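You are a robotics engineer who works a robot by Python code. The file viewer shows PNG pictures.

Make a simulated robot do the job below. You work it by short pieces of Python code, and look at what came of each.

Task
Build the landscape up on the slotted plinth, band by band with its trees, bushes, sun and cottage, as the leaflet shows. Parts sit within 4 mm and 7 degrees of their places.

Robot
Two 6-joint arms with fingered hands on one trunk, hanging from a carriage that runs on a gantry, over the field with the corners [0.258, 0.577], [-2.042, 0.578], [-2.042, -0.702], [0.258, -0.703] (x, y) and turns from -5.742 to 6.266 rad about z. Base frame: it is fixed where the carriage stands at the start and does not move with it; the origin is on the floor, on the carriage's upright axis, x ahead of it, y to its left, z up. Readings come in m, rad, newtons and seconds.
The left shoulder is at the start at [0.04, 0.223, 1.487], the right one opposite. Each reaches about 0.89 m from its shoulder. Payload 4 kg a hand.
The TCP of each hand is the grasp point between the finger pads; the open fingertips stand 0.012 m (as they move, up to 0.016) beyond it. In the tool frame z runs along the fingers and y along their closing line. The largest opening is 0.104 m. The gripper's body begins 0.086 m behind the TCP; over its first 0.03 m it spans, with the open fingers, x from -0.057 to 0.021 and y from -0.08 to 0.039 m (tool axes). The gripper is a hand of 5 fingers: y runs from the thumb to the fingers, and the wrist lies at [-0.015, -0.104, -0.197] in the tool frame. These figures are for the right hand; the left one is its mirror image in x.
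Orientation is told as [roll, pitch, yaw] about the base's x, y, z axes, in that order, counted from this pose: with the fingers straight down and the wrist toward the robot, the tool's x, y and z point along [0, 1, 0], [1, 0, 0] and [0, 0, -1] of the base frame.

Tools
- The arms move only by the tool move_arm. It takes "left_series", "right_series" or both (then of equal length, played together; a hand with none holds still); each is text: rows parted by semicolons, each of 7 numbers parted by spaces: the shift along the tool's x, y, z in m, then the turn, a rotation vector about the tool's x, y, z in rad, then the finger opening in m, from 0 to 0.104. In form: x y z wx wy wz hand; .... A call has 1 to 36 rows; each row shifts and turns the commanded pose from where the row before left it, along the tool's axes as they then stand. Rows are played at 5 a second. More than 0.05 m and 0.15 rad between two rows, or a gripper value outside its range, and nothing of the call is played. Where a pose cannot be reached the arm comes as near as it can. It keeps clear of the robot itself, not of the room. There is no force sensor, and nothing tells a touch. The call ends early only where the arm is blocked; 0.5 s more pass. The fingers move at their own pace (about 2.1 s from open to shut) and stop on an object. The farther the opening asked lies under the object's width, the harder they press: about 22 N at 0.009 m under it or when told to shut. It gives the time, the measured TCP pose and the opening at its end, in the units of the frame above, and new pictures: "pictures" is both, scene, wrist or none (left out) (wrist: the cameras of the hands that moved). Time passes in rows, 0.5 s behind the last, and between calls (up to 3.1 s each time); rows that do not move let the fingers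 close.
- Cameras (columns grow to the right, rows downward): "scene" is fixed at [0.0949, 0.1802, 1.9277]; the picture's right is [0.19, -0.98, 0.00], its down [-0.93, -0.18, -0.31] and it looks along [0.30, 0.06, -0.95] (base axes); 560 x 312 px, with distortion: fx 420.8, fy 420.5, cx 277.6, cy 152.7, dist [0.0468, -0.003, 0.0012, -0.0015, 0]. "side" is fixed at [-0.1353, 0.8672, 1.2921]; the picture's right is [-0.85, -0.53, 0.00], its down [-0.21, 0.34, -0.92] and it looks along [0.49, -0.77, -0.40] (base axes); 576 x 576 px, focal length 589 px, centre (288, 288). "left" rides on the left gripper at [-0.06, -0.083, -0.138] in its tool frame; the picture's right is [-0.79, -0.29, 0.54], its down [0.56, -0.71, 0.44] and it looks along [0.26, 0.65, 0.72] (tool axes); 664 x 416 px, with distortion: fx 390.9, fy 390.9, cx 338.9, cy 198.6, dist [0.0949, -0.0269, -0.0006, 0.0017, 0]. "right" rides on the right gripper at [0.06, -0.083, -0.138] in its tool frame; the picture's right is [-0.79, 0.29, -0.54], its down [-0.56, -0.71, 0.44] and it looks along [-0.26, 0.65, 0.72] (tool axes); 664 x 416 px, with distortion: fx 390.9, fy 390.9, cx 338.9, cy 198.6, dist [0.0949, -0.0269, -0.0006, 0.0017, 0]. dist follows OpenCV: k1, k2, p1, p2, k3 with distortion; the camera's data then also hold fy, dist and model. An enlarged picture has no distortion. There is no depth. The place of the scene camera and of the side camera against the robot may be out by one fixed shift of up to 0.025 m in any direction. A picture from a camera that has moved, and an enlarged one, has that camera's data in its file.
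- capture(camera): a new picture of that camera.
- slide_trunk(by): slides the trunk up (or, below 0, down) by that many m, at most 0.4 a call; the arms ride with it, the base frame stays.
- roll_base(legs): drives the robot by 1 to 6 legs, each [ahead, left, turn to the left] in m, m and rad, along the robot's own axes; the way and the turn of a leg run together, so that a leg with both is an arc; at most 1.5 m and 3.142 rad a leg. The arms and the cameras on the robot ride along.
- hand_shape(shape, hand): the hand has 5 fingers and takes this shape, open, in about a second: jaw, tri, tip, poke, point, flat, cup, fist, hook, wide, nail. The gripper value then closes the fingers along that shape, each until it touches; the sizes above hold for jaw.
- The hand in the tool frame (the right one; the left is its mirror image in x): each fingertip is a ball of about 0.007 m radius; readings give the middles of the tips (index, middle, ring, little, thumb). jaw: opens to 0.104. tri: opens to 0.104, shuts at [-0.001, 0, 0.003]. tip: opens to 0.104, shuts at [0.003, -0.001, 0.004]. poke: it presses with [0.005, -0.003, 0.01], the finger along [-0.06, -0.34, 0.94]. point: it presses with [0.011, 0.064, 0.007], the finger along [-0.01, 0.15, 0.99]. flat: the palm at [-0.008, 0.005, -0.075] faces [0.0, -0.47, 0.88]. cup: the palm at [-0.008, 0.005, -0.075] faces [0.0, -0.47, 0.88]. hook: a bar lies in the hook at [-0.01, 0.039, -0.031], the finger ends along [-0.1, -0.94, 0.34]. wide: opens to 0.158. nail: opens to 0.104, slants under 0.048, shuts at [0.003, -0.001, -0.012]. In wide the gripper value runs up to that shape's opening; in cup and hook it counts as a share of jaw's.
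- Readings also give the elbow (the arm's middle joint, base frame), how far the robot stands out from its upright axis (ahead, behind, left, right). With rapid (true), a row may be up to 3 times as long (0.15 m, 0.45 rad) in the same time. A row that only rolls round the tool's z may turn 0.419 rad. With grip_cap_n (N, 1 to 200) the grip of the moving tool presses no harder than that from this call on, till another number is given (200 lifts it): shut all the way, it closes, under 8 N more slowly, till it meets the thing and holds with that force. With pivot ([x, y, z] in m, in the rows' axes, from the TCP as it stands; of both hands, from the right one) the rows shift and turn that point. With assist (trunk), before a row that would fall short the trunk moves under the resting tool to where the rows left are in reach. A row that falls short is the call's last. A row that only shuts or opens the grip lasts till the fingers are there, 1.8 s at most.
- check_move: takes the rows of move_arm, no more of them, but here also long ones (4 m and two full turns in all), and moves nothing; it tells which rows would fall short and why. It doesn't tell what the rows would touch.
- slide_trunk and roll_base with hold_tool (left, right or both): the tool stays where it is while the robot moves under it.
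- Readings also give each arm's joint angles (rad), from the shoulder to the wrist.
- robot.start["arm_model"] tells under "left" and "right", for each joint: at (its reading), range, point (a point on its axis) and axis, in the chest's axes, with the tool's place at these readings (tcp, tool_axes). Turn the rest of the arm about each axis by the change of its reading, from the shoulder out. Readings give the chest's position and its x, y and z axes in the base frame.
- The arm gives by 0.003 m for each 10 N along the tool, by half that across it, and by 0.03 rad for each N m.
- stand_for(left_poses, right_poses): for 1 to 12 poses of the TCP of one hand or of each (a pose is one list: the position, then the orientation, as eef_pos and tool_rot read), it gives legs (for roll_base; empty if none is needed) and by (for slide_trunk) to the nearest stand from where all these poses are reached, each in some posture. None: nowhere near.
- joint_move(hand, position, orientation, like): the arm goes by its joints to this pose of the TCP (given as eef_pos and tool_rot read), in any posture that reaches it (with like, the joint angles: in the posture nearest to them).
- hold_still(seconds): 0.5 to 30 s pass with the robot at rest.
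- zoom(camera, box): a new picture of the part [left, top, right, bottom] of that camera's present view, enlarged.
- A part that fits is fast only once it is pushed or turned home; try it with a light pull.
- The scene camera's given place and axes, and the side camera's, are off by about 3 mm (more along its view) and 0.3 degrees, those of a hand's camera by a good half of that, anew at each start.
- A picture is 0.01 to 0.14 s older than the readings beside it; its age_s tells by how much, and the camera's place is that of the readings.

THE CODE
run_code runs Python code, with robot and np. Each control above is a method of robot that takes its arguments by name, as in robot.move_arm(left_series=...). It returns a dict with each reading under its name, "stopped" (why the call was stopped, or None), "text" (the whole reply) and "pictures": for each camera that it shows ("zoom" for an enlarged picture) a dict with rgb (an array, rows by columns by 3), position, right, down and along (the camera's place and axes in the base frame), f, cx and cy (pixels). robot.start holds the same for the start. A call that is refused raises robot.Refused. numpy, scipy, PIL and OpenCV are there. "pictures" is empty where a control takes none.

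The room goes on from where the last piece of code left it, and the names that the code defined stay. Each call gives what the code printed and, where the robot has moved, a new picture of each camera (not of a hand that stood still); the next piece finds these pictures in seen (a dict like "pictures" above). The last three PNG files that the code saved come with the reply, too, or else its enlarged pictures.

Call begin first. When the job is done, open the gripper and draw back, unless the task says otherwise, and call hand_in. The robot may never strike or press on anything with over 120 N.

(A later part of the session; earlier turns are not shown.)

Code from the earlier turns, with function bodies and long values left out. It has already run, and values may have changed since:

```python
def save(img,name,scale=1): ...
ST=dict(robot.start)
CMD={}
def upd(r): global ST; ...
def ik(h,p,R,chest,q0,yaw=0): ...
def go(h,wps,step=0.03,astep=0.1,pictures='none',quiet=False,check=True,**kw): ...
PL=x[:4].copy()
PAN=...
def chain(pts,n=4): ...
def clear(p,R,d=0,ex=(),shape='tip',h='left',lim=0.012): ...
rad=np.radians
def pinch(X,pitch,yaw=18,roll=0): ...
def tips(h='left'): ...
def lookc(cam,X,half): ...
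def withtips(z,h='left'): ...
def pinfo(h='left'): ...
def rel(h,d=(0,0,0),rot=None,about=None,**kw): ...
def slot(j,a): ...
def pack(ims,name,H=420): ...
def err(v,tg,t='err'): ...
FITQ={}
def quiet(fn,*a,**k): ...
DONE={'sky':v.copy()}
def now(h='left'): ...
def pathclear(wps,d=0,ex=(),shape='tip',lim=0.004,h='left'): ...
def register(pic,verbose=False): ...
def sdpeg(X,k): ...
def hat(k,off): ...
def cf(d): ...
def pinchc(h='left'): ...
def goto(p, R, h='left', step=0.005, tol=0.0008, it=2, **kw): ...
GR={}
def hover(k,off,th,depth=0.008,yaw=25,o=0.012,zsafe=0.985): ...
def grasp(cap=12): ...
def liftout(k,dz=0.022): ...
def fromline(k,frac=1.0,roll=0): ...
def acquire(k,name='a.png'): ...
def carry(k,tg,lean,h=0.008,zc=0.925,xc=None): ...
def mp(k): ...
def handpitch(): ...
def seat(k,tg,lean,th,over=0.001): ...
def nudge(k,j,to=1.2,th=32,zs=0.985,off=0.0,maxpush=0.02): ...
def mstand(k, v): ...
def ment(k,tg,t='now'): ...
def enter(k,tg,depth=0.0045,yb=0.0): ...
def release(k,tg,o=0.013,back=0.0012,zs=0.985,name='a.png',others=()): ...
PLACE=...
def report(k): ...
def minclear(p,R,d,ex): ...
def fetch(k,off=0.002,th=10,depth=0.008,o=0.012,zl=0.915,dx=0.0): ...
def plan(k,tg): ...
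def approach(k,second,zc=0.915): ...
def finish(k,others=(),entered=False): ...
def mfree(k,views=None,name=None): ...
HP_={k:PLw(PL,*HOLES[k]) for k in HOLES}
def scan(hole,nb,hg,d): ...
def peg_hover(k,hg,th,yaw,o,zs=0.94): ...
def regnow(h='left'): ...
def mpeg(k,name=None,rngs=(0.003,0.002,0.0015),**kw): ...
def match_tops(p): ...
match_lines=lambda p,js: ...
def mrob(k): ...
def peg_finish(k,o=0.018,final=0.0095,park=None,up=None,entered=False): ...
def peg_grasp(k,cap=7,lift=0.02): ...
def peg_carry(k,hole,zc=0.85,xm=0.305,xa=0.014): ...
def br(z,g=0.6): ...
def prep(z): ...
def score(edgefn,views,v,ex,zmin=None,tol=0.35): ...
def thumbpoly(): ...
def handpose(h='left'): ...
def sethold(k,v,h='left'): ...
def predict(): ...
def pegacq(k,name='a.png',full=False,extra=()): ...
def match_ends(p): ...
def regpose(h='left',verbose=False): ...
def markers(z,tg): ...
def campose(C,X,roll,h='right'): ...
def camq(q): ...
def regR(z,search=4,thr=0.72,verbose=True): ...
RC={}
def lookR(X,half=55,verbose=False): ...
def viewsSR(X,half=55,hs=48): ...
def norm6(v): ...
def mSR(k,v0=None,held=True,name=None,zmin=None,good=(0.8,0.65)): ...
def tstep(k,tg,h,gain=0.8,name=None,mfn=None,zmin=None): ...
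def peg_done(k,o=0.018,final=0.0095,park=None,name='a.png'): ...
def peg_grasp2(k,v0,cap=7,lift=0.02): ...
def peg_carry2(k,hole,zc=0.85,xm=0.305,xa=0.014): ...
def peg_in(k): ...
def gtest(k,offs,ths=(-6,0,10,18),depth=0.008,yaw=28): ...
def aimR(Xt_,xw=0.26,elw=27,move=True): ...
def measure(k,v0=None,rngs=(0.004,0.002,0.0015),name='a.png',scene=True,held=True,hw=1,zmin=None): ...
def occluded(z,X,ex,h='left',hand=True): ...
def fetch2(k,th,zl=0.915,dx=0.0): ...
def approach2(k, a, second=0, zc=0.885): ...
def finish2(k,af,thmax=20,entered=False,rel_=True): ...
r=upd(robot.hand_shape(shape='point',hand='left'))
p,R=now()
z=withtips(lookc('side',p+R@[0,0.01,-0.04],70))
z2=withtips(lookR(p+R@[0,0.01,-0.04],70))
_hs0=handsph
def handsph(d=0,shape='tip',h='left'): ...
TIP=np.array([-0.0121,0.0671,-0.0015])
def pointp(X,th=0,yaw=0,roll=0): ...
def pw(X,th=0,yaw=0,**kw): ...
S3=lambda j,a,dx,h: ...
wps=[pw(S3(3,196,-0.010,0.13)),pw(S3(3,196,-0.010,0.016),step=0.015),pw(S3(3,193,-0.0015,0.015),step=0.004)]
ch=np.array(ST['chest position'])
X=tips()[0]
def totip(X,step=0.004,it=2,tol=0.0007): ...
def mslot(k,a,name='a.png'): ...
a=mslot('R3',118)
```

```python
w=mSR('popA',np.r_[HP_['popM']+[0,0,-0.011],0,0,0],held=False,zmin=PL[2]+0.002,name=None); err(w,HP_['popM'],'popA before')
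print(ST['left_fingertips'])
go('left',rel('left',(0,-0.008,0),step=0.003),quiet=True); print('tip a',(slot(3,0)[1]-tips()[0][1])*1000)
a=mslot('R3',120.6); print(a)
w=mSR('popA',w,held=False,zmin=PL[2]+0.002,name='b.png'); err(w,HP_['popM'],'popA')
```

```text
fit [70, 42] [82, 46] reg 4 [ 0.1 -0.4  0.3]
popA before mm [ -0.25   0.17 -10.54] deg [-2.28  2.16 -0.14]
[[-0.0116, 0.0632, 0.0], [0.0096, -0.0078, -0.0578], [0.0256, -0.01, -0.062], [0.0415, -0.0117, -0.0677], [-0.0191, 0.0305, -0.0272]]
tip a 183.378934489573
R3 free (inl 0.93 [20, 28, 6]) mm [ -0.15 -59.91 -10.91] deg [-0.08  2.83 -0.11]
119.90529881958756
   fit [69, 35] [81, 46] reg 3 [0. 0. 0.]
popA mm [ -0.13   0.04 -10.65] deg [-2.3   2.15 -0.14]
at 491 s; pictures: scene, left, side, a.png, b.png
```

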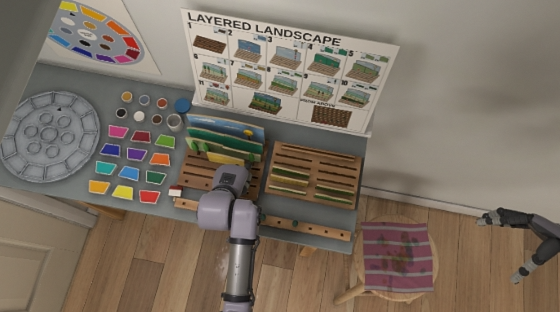

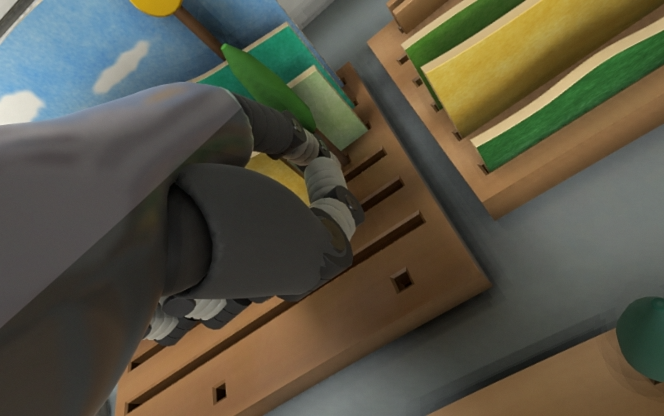

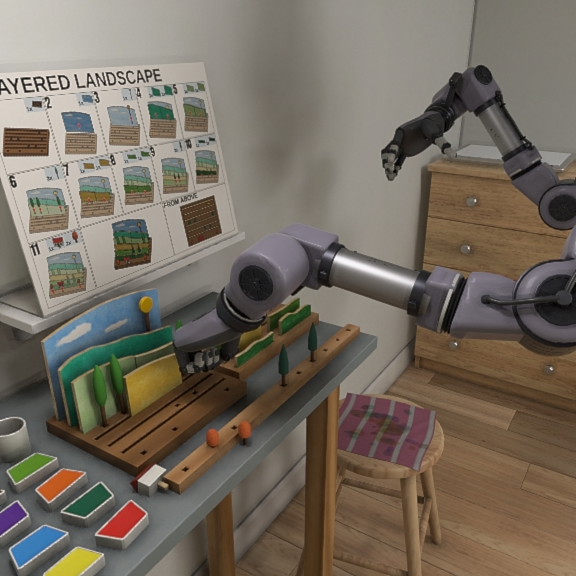

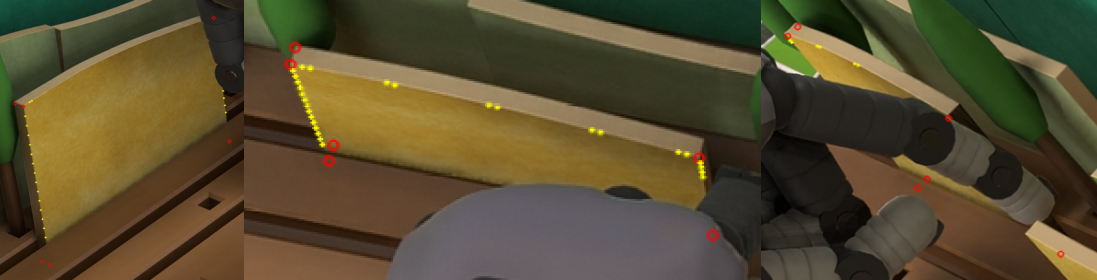

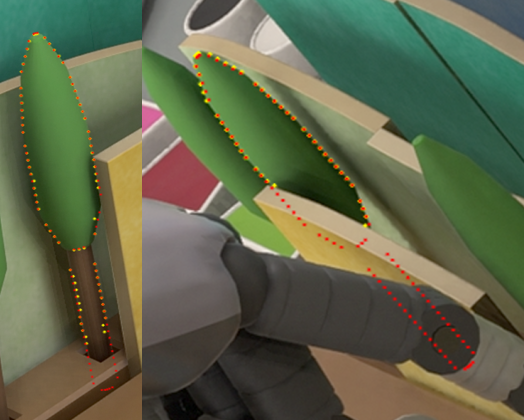

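```python
TIP=np.array([-0.0116,0.0632,0.0])
for a_,dx,th in ((181,0.002,0),(180,0.003,0),(178,0.003,0),(176,0.004,-5),(170,0.004,-8),(165,0.004,-8),(118,0.004,-8),(118,0.004,0)):
    p,R=pointp(S3(3,a_,dx,0.015),th); print(a_,dx,th,cf(clear(p,R,ex=['R3'],lim=0.01)))
totip(S3(3,180,0.0035,0.015))
go('left',rel('left',(0,0.011,0),step=0.003),quiet=True); print('tip',(tips()[0]-slot(3,0))*1000)
a=mslot('R3',113); print(a)
```

```text
181 0.002 0 {'R2': (8.9, 'index'), 'popC': (-1.0, 'index'), 'plinth': (9.5, 'index')}
180 0.003 0 {'R2': (7.9, 'index'), 'popC': (-0.9, 'index'), 'plinth': (9.5, 'index')}
178 0.003 0 {'R2': (7.9, 'index'), 'popC': (0.8, 'index'), 'plinth': (9.5, 'index')}
176 0.004 -5 {'R2': (6.8, 'index'), 'popC': (1.1, 'index'), 'plinth': (9.2, 'index')}
170 0.004 -8 {'R2': (6.8, 'index'), 'popC': (5.1, 'index'), 'plinth': (8.9, 'index')}
165 0.004 -8 {'R2': (6.8, 'index'), 'popC': (9.6, 'index'), 'plinth': (8.9, 'index')}
118 0.004 -8 {'R2': (6.9, 'index'), 'plinth': (8.9, 'index')}
118 0.004 0 {'R2': (7.1, 'index'), 'plinth': (9.5, 'index')}
tip err [-0.4  1.9  0.7]
tip [   3.5263 -168.0864   16.4883]
R3 free (inl 0.91 [18, 20, 6]) mm [ -0.12 -51.94 -10.91] deg [-0.05  2.06 -0.2 ]
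111.94235018013427
at 494 s; pictures: scene, left, side, a.png
```

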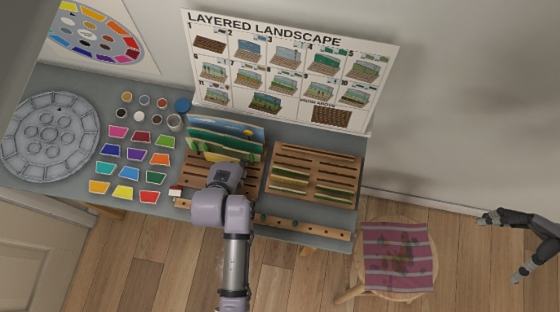

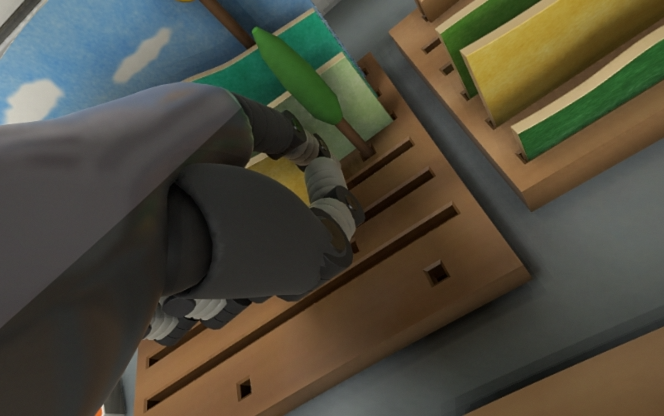

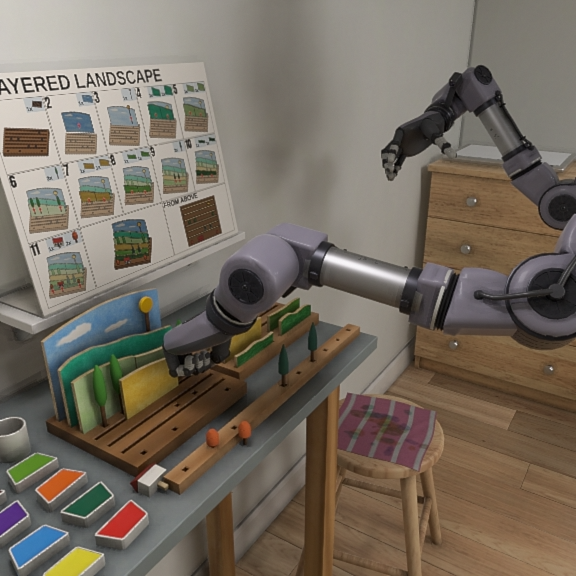

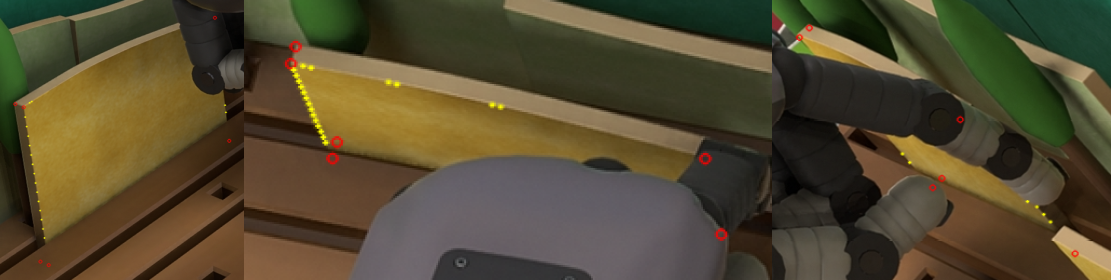

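```python
go('left',rel('left',(-0.003,0.012,0),step=0.003),quiet=True); print('tip',(tips()[0]-slot(3,0))*1000)
a=mslot('R3',100); print(a)
```

```text
tip [   0.3333 -156.0582   16.1869]
R3 free (inl 0.97 [18, 20, 2]) mm [  0.12 -40.34 -10.91] deg [-0.05 -2.79 -0.18]
100.33875922847763
at 495 s; pictures: scene, left, side, a.png
```

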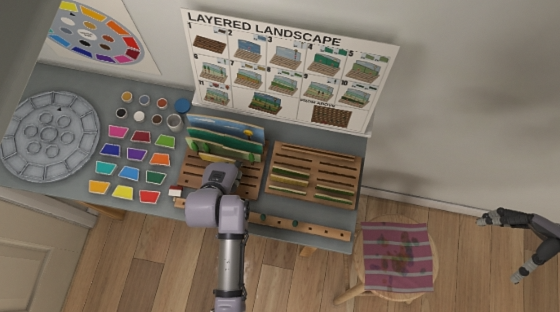

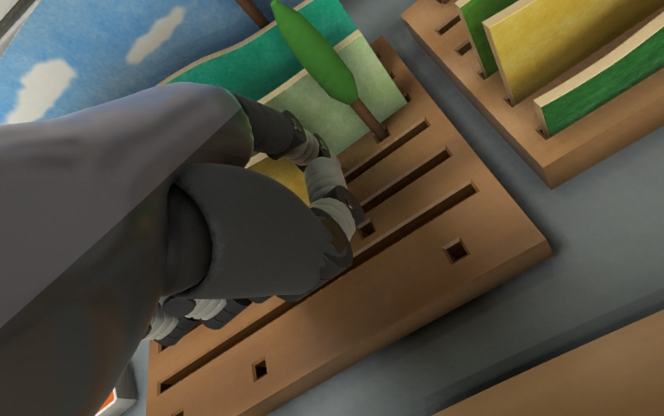

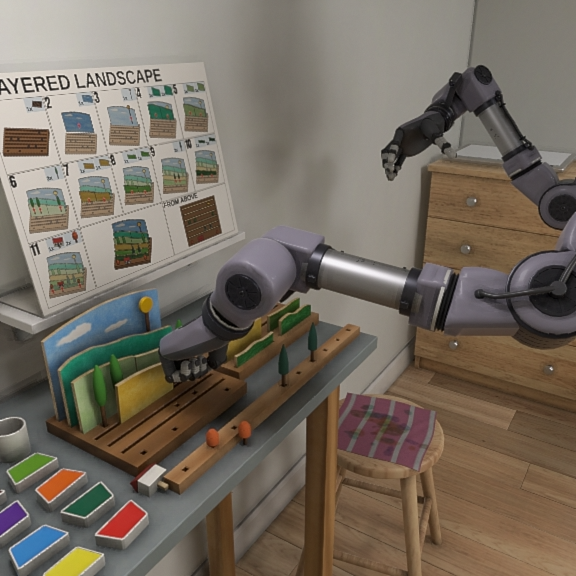

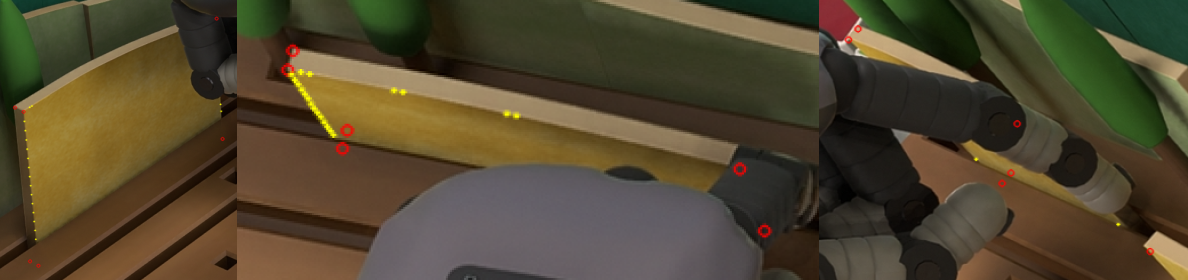

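```python
go('left',rel('left',(-0.001,0.022,0),step=0.003),quiet=True); print('tip',(tips()[0]-slot(3,0))*1000)
a=mslot('R3',78.3); print(a)
if abs(a-78.3)<3:
    go('left',rel('left',(0,(a-64)/1000,0),step=0.003),quiet=True); print('tip',(tips()[0]-slot(3,0))*1000)
    a=mslot('R3',64); print(a)
```

```text
tip [   0.778  -134.4875   13.3589]
R3 free (inl 1.00 [16, 21, 0]) mm [ -0.04 -17.48 -10.97] deg [-0.05 -0.95 -0.36]
77.4797359749263
tip [   1.5913 -119.8018   15.3999]
R3 free (inl 1.00 [16, 23, 4]) mm [ -0.16  -4.27 -10.86] deg [-0.01  2.7  -0.01]
64.27191810435096
at 498 s; pictures: scene, left, side, a.png
```

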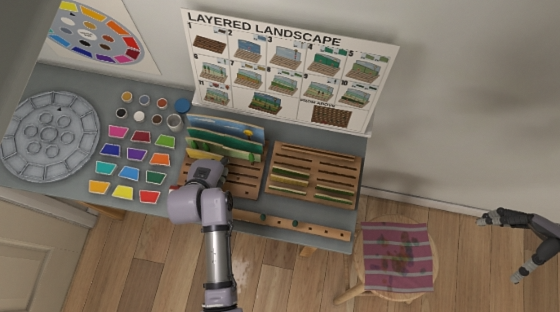

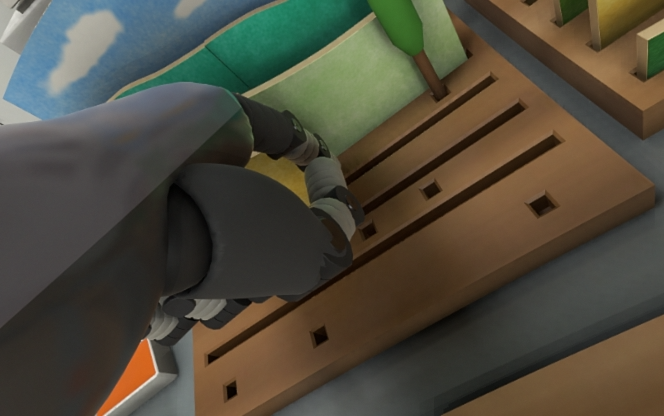

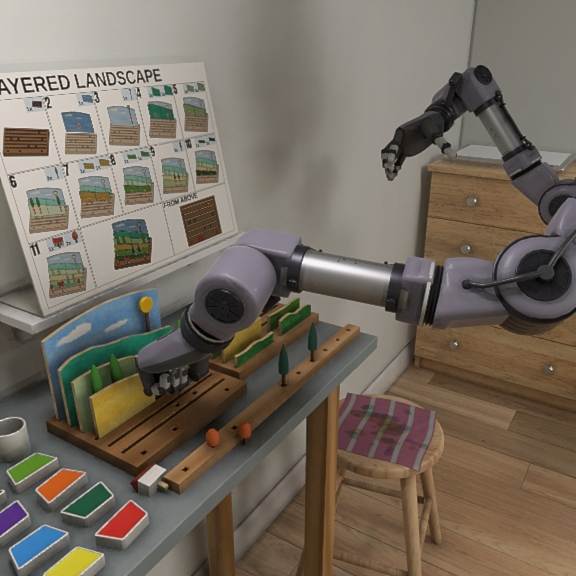

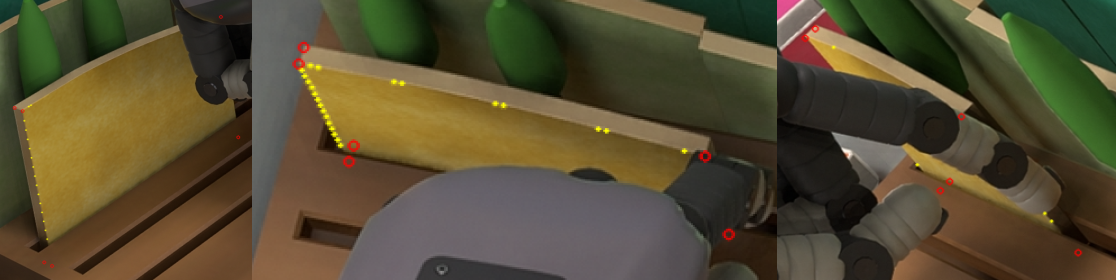

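```python
go('left',rel('left',(-0.0014,0.0042,0),step=0.0015),quiet=True); print('tip',(tips()[0]-slot(3,0))*1000)
a=mslot('R3',60); print(a)
```

```text
tip [   0.0724 -116.4753   16.8089]
R3 free (inl 0.98 [16, 23, 6]) mm [ -0.1   -1.77 -10.71] deg [-0.1   2.4  -0.03]
61.770294839960435
at 499 s; pictures: scene, left, side, a.png
```

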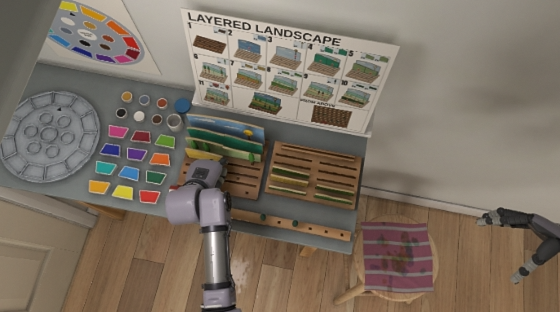

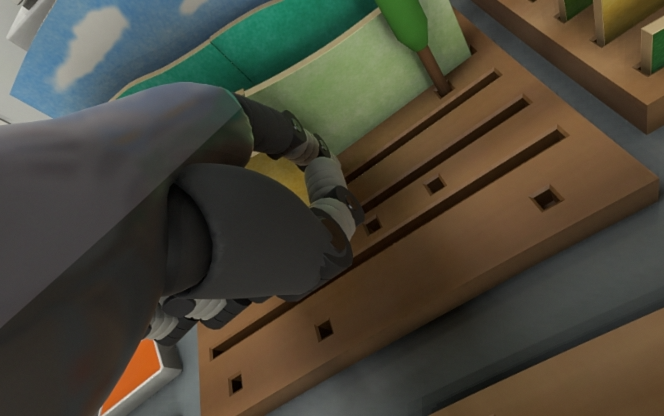

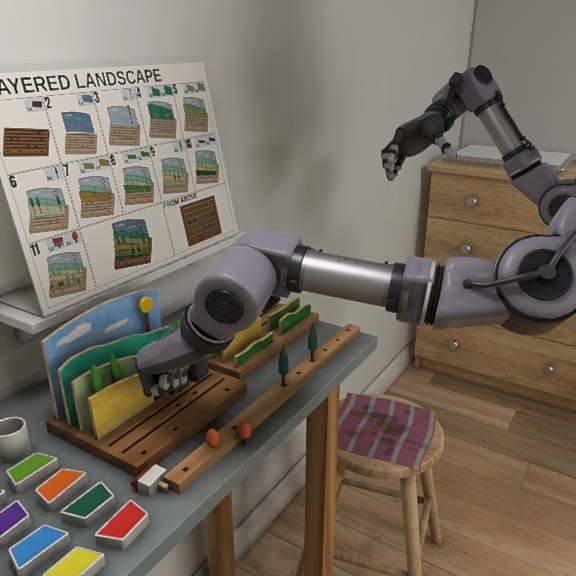

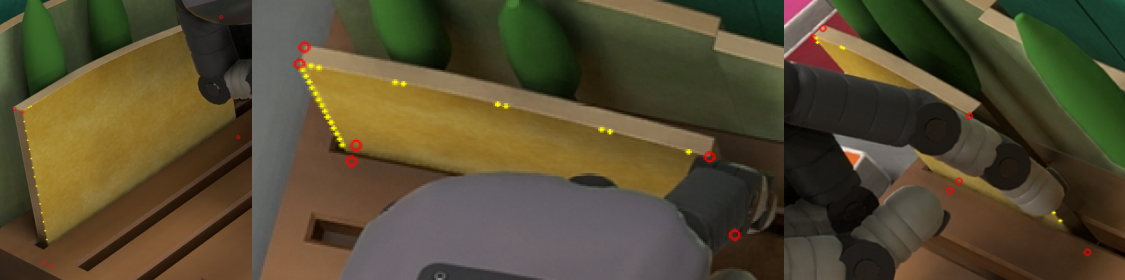

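```python
go('left',[rel('left',(0,-0.004,0),step=0.002),rel('left',(0.003,-0.004,0),step=0.002),rel('left',(0.003,-0.001,0),step=0.002),rel('left',(0.002,0.0014,0),step=0.001),dict(n=1)],quiet=True); print('tip',(tips()[0]-slot(3,0))*1000)
a=mslot('R3',60); print(a)
```

```text
tip [   1.6256 -115.4291   15.9506]
R3 free (inl 1.00 [16, 22, 3]) mm [  0.07   0.61 -10.71] deg [-0.16  0.99 -0.11]
59.38919828924677
at 501 s; pictures: scene, side, a.png
```

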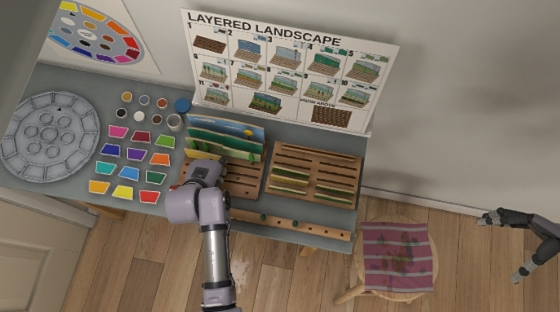

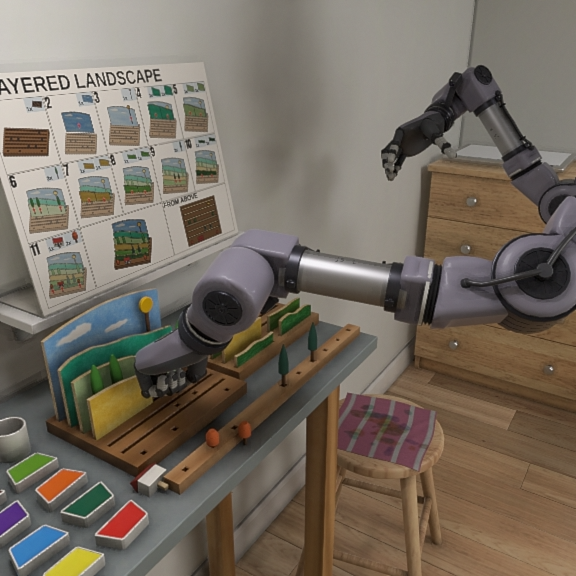

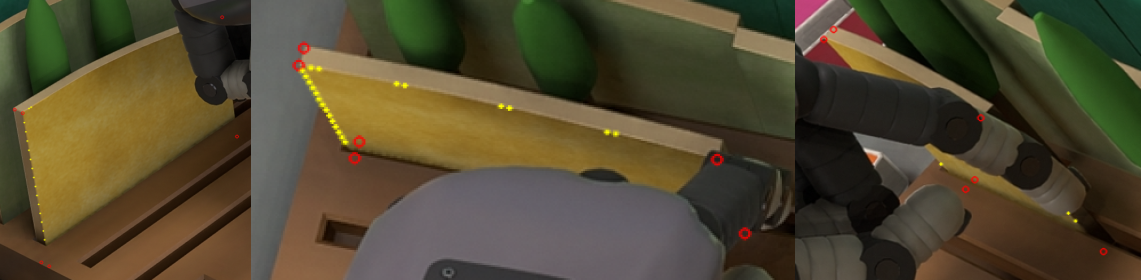

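```python
c=CMD['left']['p'].copy()
wps=[dict(p=c+[0,-0.012,0],step=0.003),dict(p=c+[-0.012,-0.02,0.01],step=0.006),dict(p=c+[-0.015,-0.025,0.13],step=0.02),dict(p=[0.36,0.19,0.985],R=pinch([0,0,0],10,28)[1])]
pathclear(wps,lim=0.006); go('left',wps,quiet=True)
r=upd(robot.hand_shape(shape='tip',hand='left')); CMD['left']['o']=0.1; go('left',[dict(o=0.012,n=3)],quiet=True); pinfo()
a=mslot('R3',59.5)
for k_,hn in (('popA','popM'),('popB','popL'),('popC','popR')):
    w=mSR(k_,DONE[k_] if k_!='popA' else np.r_[HP_[hn]+[0,0,-0.011],rad(-2.3),rad(2.1),0],held=False,zmin=PL[2]+0.002,name='b.png' if k_=='popB' else None); err(w,HP_[hn],k_); DONE[k_]=w
```

```text
path clearance {'R3': (1.3, 'index')}
pinch centre [361.7868 187.2252 978.5118] line [26.142   5.8624  3.392 ] len 27.0 yaw 12.6 elev 7.2
R3 free (inl 0.99 [31, 37, 21]) mm [ -0.04   0.54 -10.81] deg [-0.14 -0.2   0.02]
   fit [40, 36] [42, 41] reg 7 [ 0.3 -0.8  0.7]
popA mm [  0.16   0.02 -10.73] deg [-2.46  2.14 -0.14]
   fit [39, 12] [40, 13] reg 7 [ 0.3 -0.8  0.7]
popB mm [  1.27  -1.02 -10.89] deg [-1.22  1.48 -0.14]
   fit [81, 80] [82, 82] reg 7 [ 0.3 -0.8  0.7]
popC mm [  0.42   0.   -10.97] deg [ 0.07  0.06 -0.14]
at 510 s; pictures: scene, left, side, a.png, b.png
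```

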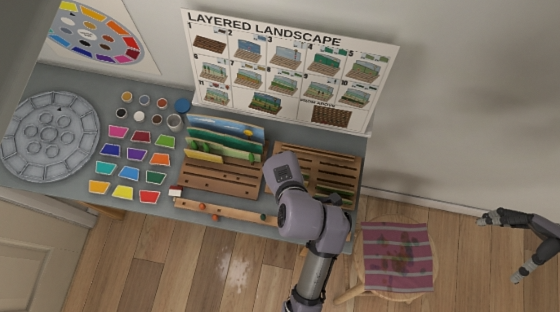

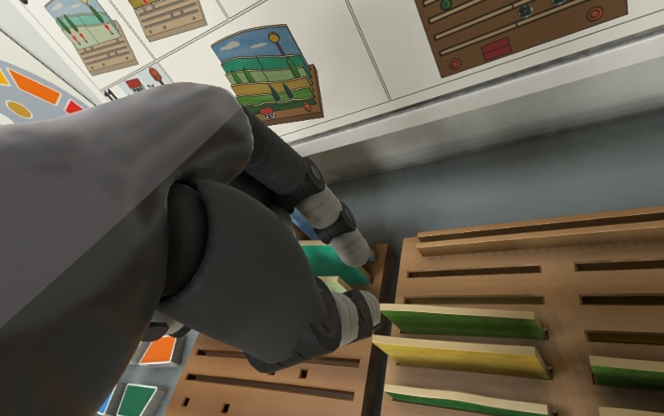

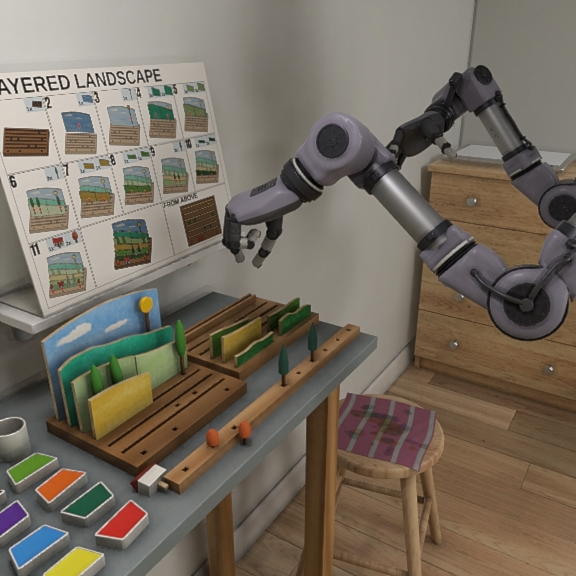

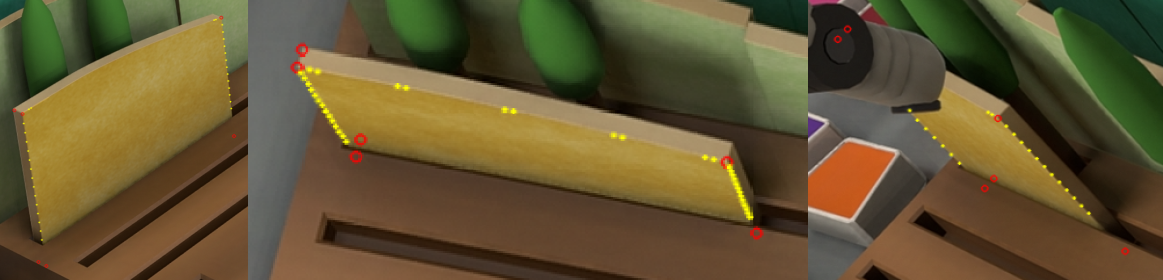

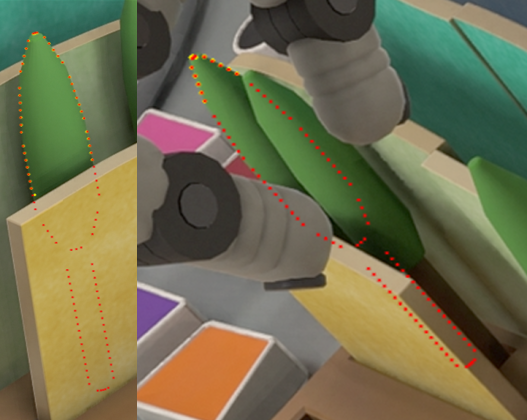

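```python
k='L4'
for th in (10,14,18,22):
    X=np.array([PAN[k][0],PAN[k][1]+0.002,PL[2]+hat(k,0.002)-0.0075]); p,R=pinch(X,th,28); print(th,cf(clear(p,R,3,ex=[k],lim=0.008)))
hover(k,0.002,16,depth=0.0075,yaw=28,o=0.011,zsafe=0.95)
a_,B_,n=regnow(); print((a_-now()[0])*1000,n)
X=GR['X']+[0,0,0.012]; pack([withtips(lookc('side',X,48)),withtips(lookR(X))],'a.png',400)
```

```text
10 {'L3': (1.1, 'index'), 'L5': (6.5, 'thumb')}
14 {'L3': (1.9, 'index'), 'L5': (6.0, 'thumb')}
18 {'L3': (2.5, 'index'), 'L5': (5.6, 'thumb')}
22 {'L3': (3.3, 'index'), 'L5': (5.3, 'thumb')}
grasp clearance {'L3': (2.2, 'index')}
path clearance {}
at err mm [0.3 0.5 0.3]
pinch centre [373.7874 192.0543 873.4204] line [23.9636  6.837   4.7171] len 25.4 yaw 15.9 elev 10.7
reg 0 9 0 0 [ 0.3  0.1 -0.1 -0.2  0.3 -0.4] med mm 0.03 []
[ 0.2518  0.1253 -0.1041] 9
no right reg
no right reg
Traceback (most recent call last):
  File "code149", line 6, in <module>
    X=GR['X']+[0,0,0.012]; pack([withtips(lookc('side',X,48)),withtips(lookR(X))],'a.png',400)
                                                                       ~~~~~^^^
  File "code118", line 10, in lookR
    if z2['reg']<3: raise RuntimeError('right view not registered')
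                    ^^^^^^^^^^^^^^^^^^^^^^^^^^^^^^^^^^^^^^^^^^^^^^^
RuntimeError: right view not registered
at 514 s; pictures: scene, left, side, 1588_zoom.png, 1589_zoom.png, 1590_zoom.png
```

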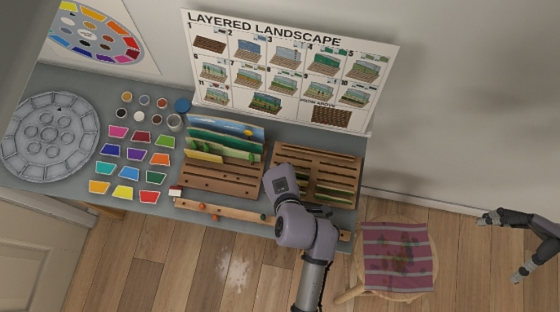

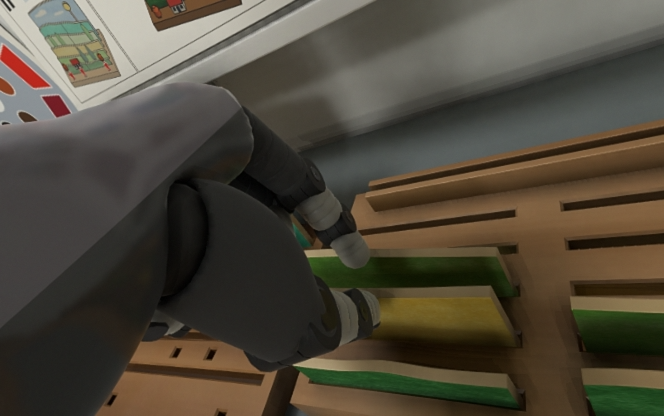

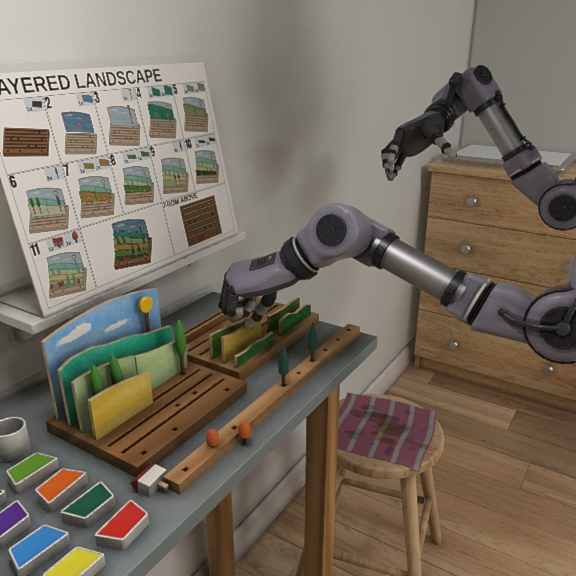

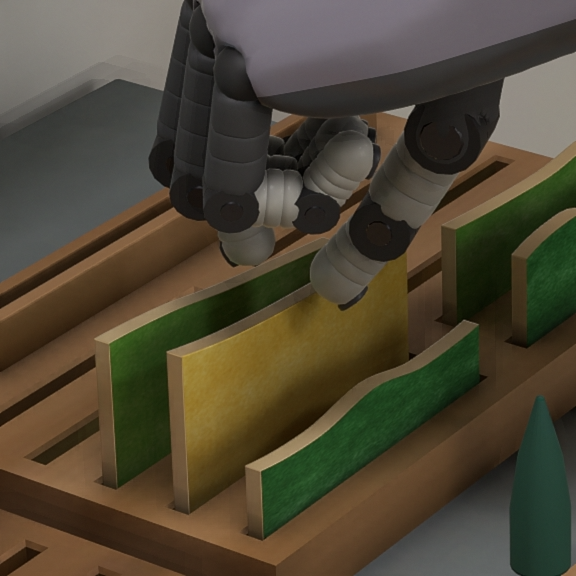

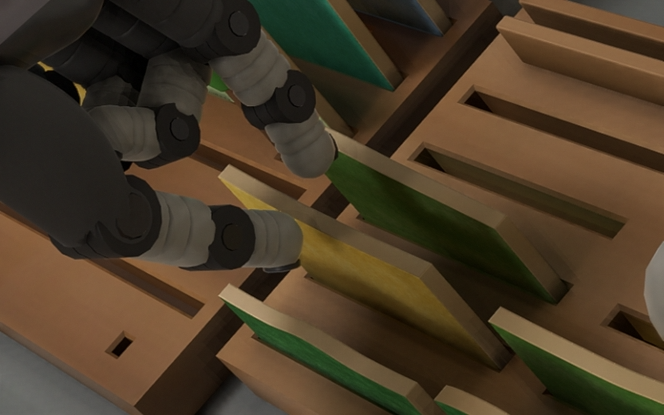

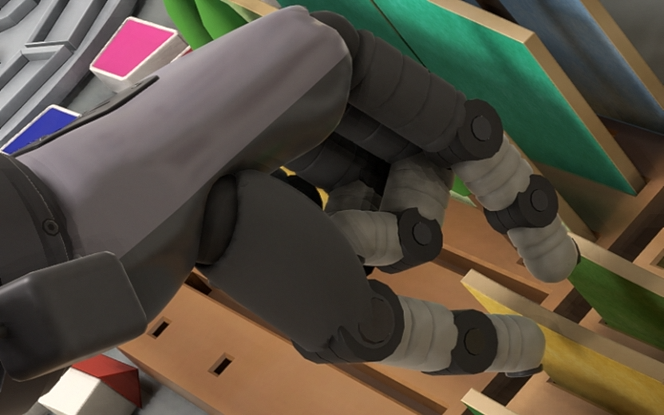

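```python
def lookR(X,half=55,verbose=False):
    z=lookc('right',X,half)
    if RC.get('key')!=ST['time']:
        zz=lookc('right',[0.375,0.39,0.835],60); have='pose' in RC
        if have: zz.update(RC['pose'])
        z1=zz if have else regR(zz,14,0.8,verbose=verbose)[0]
        z2,w=quiet(regR,z1,3.5,0.78,verbose=False)
        if z2['reg']<3 and have:
            z1,w=quiet(regR,zz,10,0.85,verbose=False)
            if z1['reg']>=3: z2=z1
        if z2['reg']>=3: RC.update(pose={k_:z2[k_] for k_ in('position','right','down','along')},n=z2['reg'],w=w)
        elif have: RC.update(n=0,w=np.zeros(6))
        else: raise RuntimeError('right view not registered')
        RC['key']=ST['time']
    z.update(RC['pose']); z['reg']=RC['n']
    if not RC['n']: z['w']=0.4
    return z
v=fetch2('L4',16,zl=0.885)
```

```text
at err mm [ 0.4  0.4 -0.1]
pinch centre [373.8734 191.999  853.5088] line [23.9696  6.8382  4.6847] len 25.4 yaw 15.9 elev 10.6
pinch centre [373.1414 193.7477 853.4591] line [14.0746 -0.1791  1.3613] len 14.1 yaw -0.7 elev 5.5
pinch centre [373.3107 191.9265 929.5807] line [14.065  -0.1758  1.4576] len 14.1 yaw -0.7 elev 5.9
edges [59, 21, 37] inliers 93% med 0.09 mm
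L4 foot mm [376.53 189.53 886.06] rot deg (x,y,z) [-0.43 -5.12 -0.85]
   in hand [-0.3 -9.4 45.4] [179.49 -10.95 118.94]
at 521 s; pictures: scene, left, side, b.png
```

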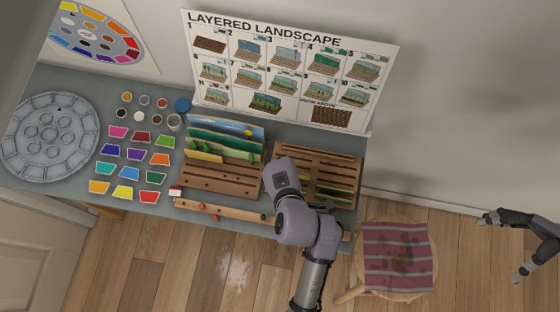

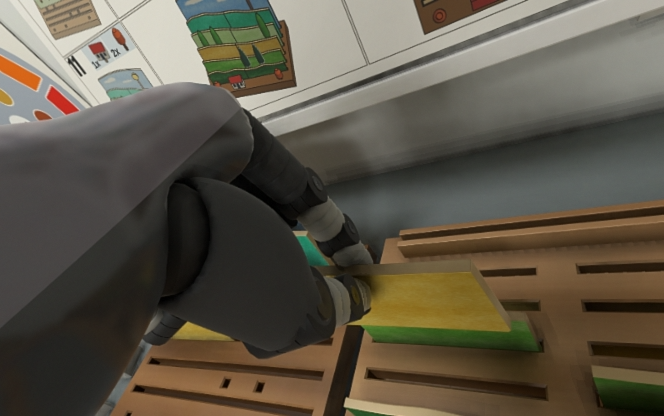

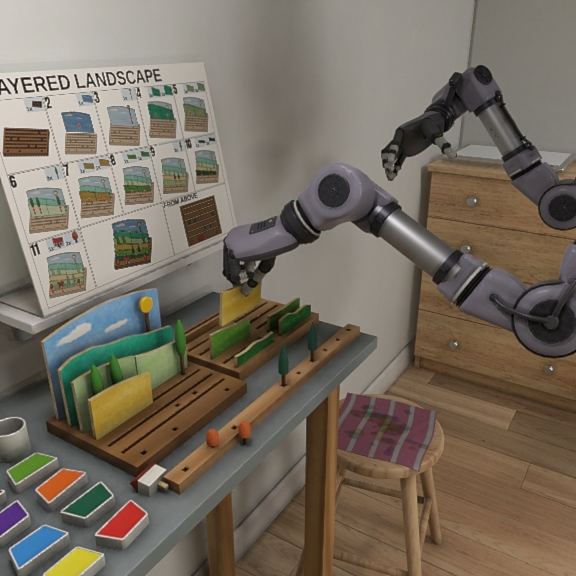

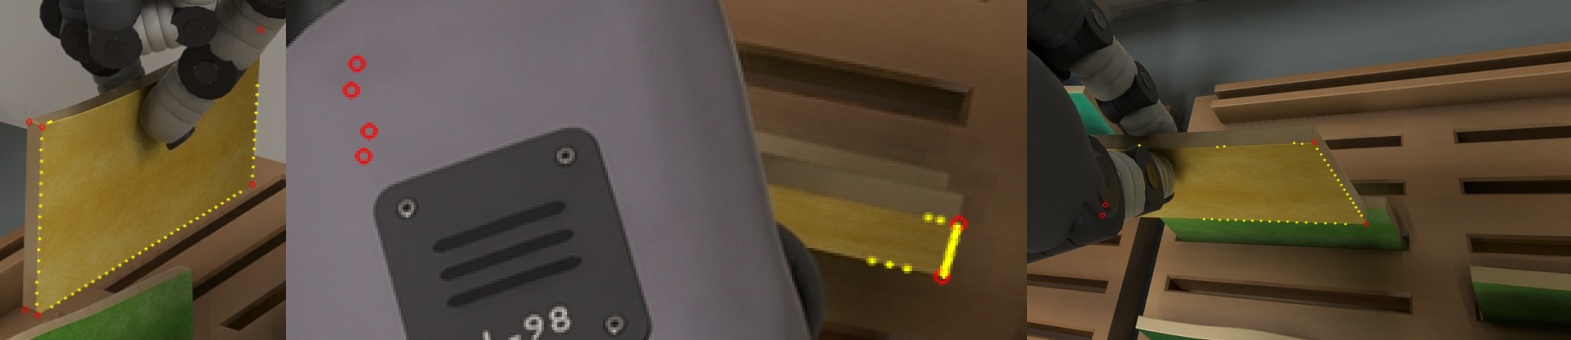

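```python
v=approach2('L4',159.7,second=1)
```

```text
entry lean 1.5, hand pitch 10.9 -> 23.9 (clear 1.1)
path clearance {}
pinch centre [384.9319 326.2606 874.7787] line [13.2593  0.9625  1.6506] len 13.4 yaw 4.2 elev 7.1
pred foot mm [384.78 325.03 832.3 ] rot deg (x,y,z) [-0.01 -1.72  0.12]
edges [58, 30, 52, 38] inliers 91% med 0.07 mm
L4 foot mm [386.98 322.7  831.95] rot deg (x,y,z) [-1.72 -4.65  4.84]
err mm [ 0.75 -1.56  9.15] deg [-1.72 -4.65  4.7 ]
   in hand [-3.4 -8.8 46.2] [178.83  -8.01 114.16]
  servo mm [ 0.92 -0.93  5.25] deg [ 0.32 -2.07  1.11] inl 0.84
  servo mm [ 0.91 -0.65  6.36] deg [ 0.23 -1.91 -0.08] inl 0.92
entry lean 2.0, hand pitch 7.8 -> 23.8 (clear 1.0)
  servo mm [-1.58  0.41  4.69] deg [ 0.26 -2.03 -0.27] inl 0.85
  servo mm [-0.35  0.26  3.7 ] deg [ 0.26 -1.81 -0.17] inl 0.93
  servo mm [1.15 0.82 5.69] deg [ 0.48 -2.21  0.09] inl 0.83
  servo mm [1.53 0.77 5.49] deg [ 0.59 -2.26  0.12] inl 0.83
  servo mm [ 0.06 -2.23  4.47] deg [ 0.2  -2.1  -0.29] inl 0.82
  servo mm [-0.96 -0.31  4.47] deg [ 0.5  -2.07  0.  ] inl 0.83
not converged
  servo mm [-1.17 -0.31  3.06] deg [ 0.31 -1.95 -0.14] inl 0.92
  servo mm [-0.91  0.55  2.17] deg [-0.04 -1.68 -1.33] inl 0.92
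  servo mm [0.67 0.41 2.12] deg [ 0.26 -1.66 -0.55] inl 0.91
  servo mm [0.72 0.4  2.14] deg [ 0.76 -1.66 -0.57] inl 0.89
  servo mm [0.32 0.33 0.98] deg [ 0.87 -1.79  0.5 ] inl 0.89
   in hand [-2.7 -8.4 46.5] [179.32  -7.93 115.69]
{'R2': (3.9, 'index')}
edges [62, 27, 50, 39] inliers 92% med 0.06 mm
L4 foot mm [394.47 326.5  823.85] rot deg (x,y,z) [ 0.82 -1.68  0.58]
err mm [0.24 0.24 1.05] deg [ 0.82 -1.68  0.44]
at 533 s; pictures: scene, left, side, a.png
```

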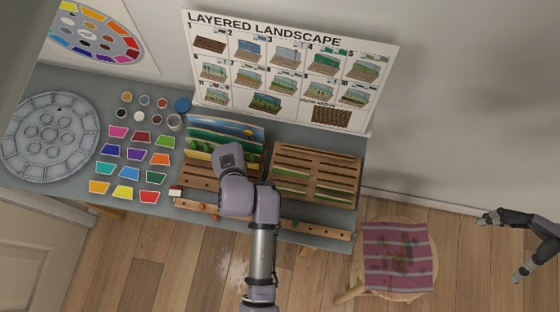

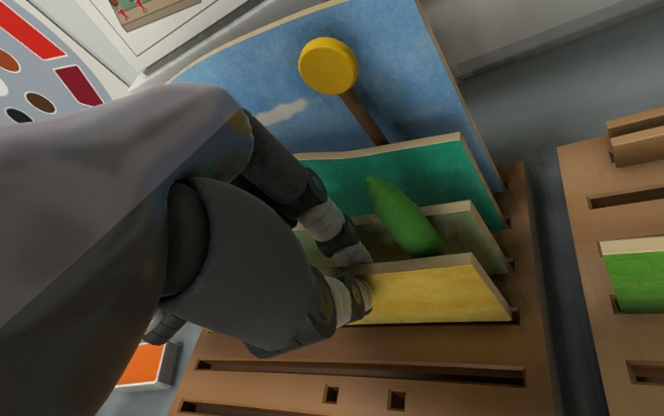

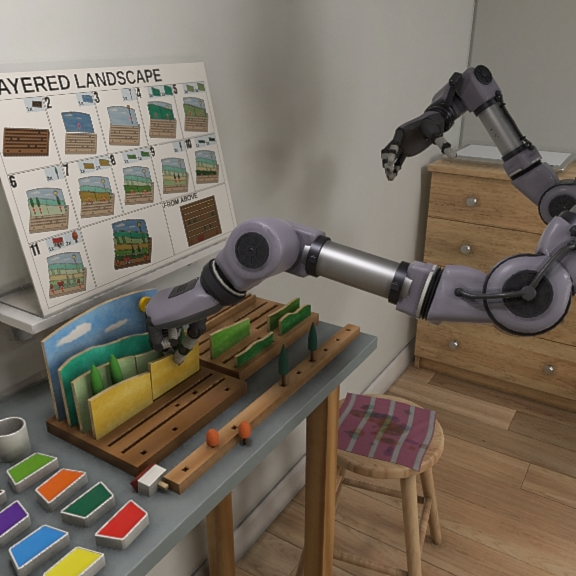

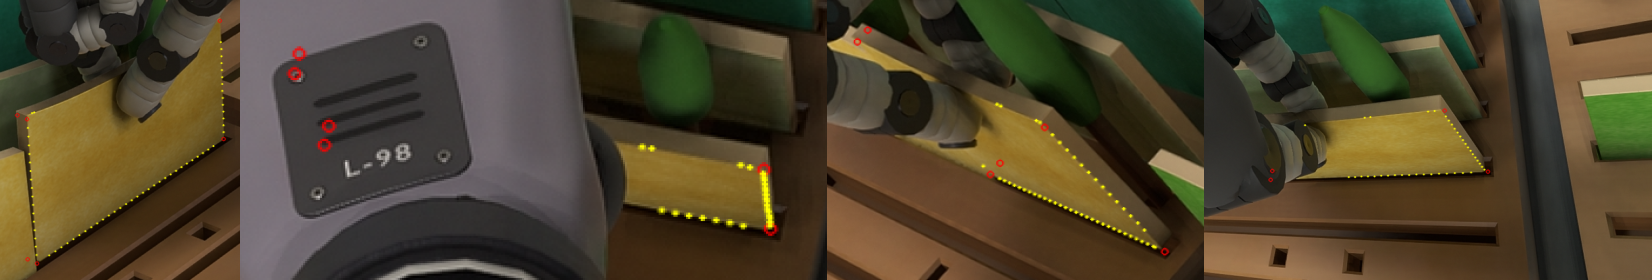

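```python
w=finish2('L4',160,thmax=21)
```

```text
entered mm [-0.05  0.55 -4.94] deg [ 0.2  -2.1  -0.05]
inl 0.78 [28, 18, 18, 18]
   in hand [-3.2 -8.4 44.6] [178.53  -7.56 116.22]
extra pitch 13.4 clear {'R2': (3.9, 'index')}
seated mm [  0.3    0.31 -10.02] deg [ 0.84 -0.93  0.38]
inl 0.82 [20, 17, 20, 19]
left t=536.9 pos [0.3911 0.3277 0.8563] rpy [-0.147 -0.338  0.484] open 0.0016 | meas-cmd mm [-2.  -3.5  1.5] mrad [-3.4 -0.3  0.5]
pinch centre [393.5892 327.7298 853.7698] line [26.0457  3.736   8.4878] len 27.6 yaw 8.2 elev 17.9
path clearance {'R2': (0.2, 'index')}
L4 free (inl 0.92 [29, 22, 32]) mm [  0.32  -0.23 -11.07] deg [ 0.1  -0.09 -0.02]
at 543 s; pictures: scene, left, side, a.png
```

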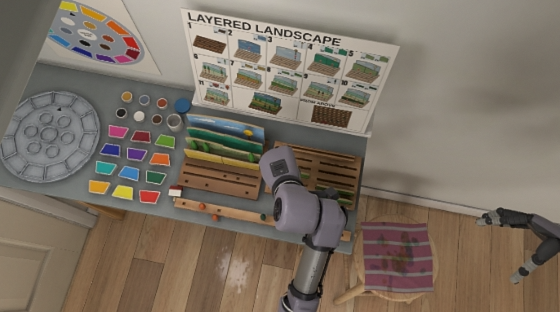

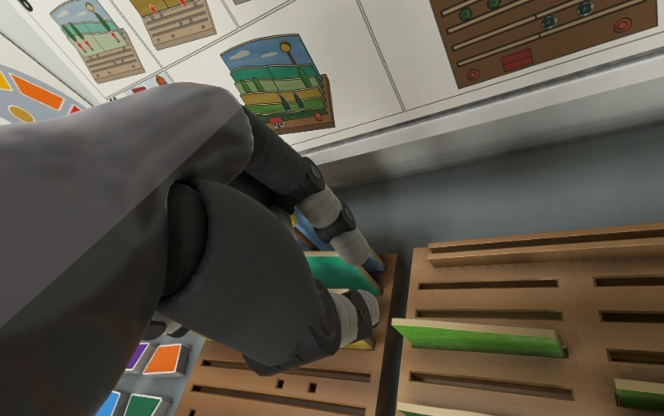

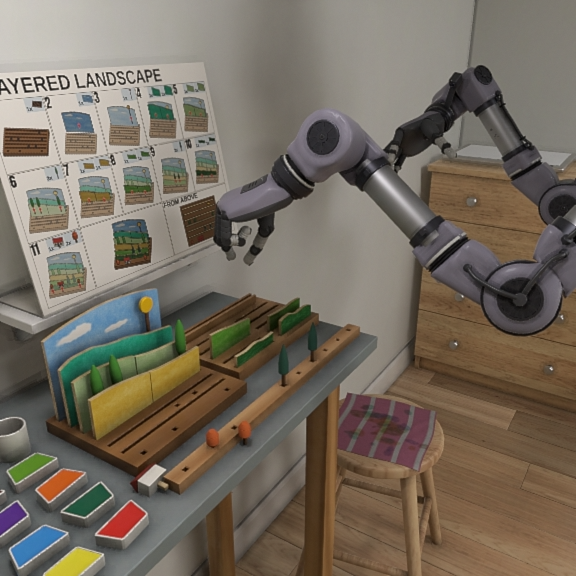

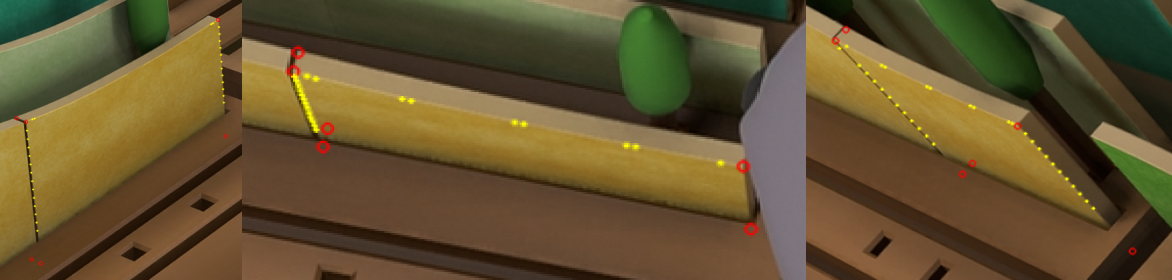

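```python
def stest(k,As,depth=0.0075,off=0.002):
    j=PLACE[k][0]
    for a in As:
        tg=slot(j,a); s='%s a=%d entry:'%(k,a)
        for lean in (2,4,6):
            Hh=hat(k,off)+0.011-depth; X=tg+[-np.sin(rad(lean))*Hh,off,Hh-0.004]; p,R=pinch(X,7+lean,33); c=clear(p,R,-2,ex=[k],lim=0.03); m=min(c.items(),key=lambda t:t[1][0]); s+=' %d:%s %.1f'%(lean,m[0],m[1][0])
        s+=' | seat:'
        for th in (15,20,25,30):
            p,R=pinch([tg[0],tg[1]+off,PL[2]+hat(k,off)-depth],th,33); c=clear(p,R,2.5,ex=[k],lim=0.03); m=min(c.items(),key=lambda t:t[1][0]); s+=' %d:%s %.1f'%(th,m[0],m[1][0])
        print(s)
stest('L3',(62,80,100,120,150)); stest('R4',(160,)); stest('L3',(62,),off=-0.01); stest('L3',(62,),off=0.012)
save(np.zeros((8,8,3)),'c.png')
```

```text
L3 a=62 entry: 2:R3 1.8 4:R3 4.0 6:R3 6.2 | seat: 15:R3 -1.6 20:R3 0.9 25:R3 2.7 30:R3 4.5
L3 a=80 entry: 2:R3 2.5 4:R3 4.6 6:R3 6.8 | seat: 15:R3 -1.3 20:R3 0.8 25:R3 2.6 30:R3 4.5
L3 a=100 entry: 2:R3 3.3 4:R3 5.3 6:R3 7.3 | seat: 15:R3 -0.9 20:R3 0.8 25:R3 2.6 30:R3 4.4
L3 a=120 entry: 2:R3 5.1 4:L4 7.0 6:R3 8.8 | seat: 15:R3 -0.8 20:R3 1.1 25:R3 3.1 30:R3 4.7
L3 a=150 entry: 2:L4 6.4 4:L4 8.1 6:L4 9.8 | seat: 15:L4 0.8 20:L4 2.3 25:L4 3.8 30:L4 5.0
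R4 a=160 entry: 2:L4 3.4 4:L4 5.1 6:L4 6.9 | seat: 15:L4 -0.4 20:L4 1.3 25:L4 3.1 30:L4 5.0
L3 a=62 entry: 2:R3 1.8 4:R3 3.9 6:R3 6.1 | seat: 15:R3 -1.6 20:R3 0.9 25:R3 2.7 30:R3 4.5
L3 a=62 entry: 2:R3 2.0 4:R3 4.3 6:R3 6.5 | seat: 15:R3 -1.3 20:R3 0.9 25:R3 2.7 30:R3 4.5
at 543 s; pictures: c.png
```

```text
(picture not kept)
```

```python
k='L3'; hover(k,0.002,14,depth=0.0075,yaw=28,o=0.012,zsafe=0.95)
a_,B_,n=regnow(); e=(a_-now()[0]); print(e*1000,n)
assert max(abs(e))<0.002
v=fetch2(k,14,zl=0.875)
assert FITQ['inl']>0.75
v=approach2(k,62.5,second=0,zc=0.875)
```

```text
grasp clearance {}
path clearance {}
at err mm [0.3 0.2 0.5]
pinch centre [398.3206 192.1046 870.0765] line [26.2145  5.002   4.1904] len 27.0 yaw 10.8 elev 8.9
reg 0 10 0 0 [ 0.8 -0.4 -0.6 -1.8  0.8  0.1] med mm 0.03 []
[ 0.8236 -0.4311 -0.6484] 10
at err mm [0.5 0.5 0.3]
pinch centre [398.4576 192.4058 850.38  ] line [26.2218  4.9862  4.1637] len 27.0 yaw 10.8 elev 8.9
pinch centre [397.8195 192.5935 851.4349] line [14.7812 -1.4422  2.4527] len 15.1 yaw -5.6 elev 9.4
pinch centre [395.7722 192.5914 916.5425] line [15.7878 -0.4071  2.1797] len 15.9 yaw -1.5 elev 7.9
edges [62, 20, 37] inliers 73% med 0.07 mm
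L3 foot mm [398.17 191.01 873.62] rot deg (x,y,z) [ 0.02 -4.17 -1.68]
   in hand [-0.9 -9.1 42.9] [179.67  -9.82 119.74]
Traceback (most recent call last):
  File "code154", line 5, in <module>
    assert FITQ['inl']>0.75
           ^^^^^^^^^^^^^^^^
AssertionError
at 552 s; pictures: scene, left, side, b.png
```

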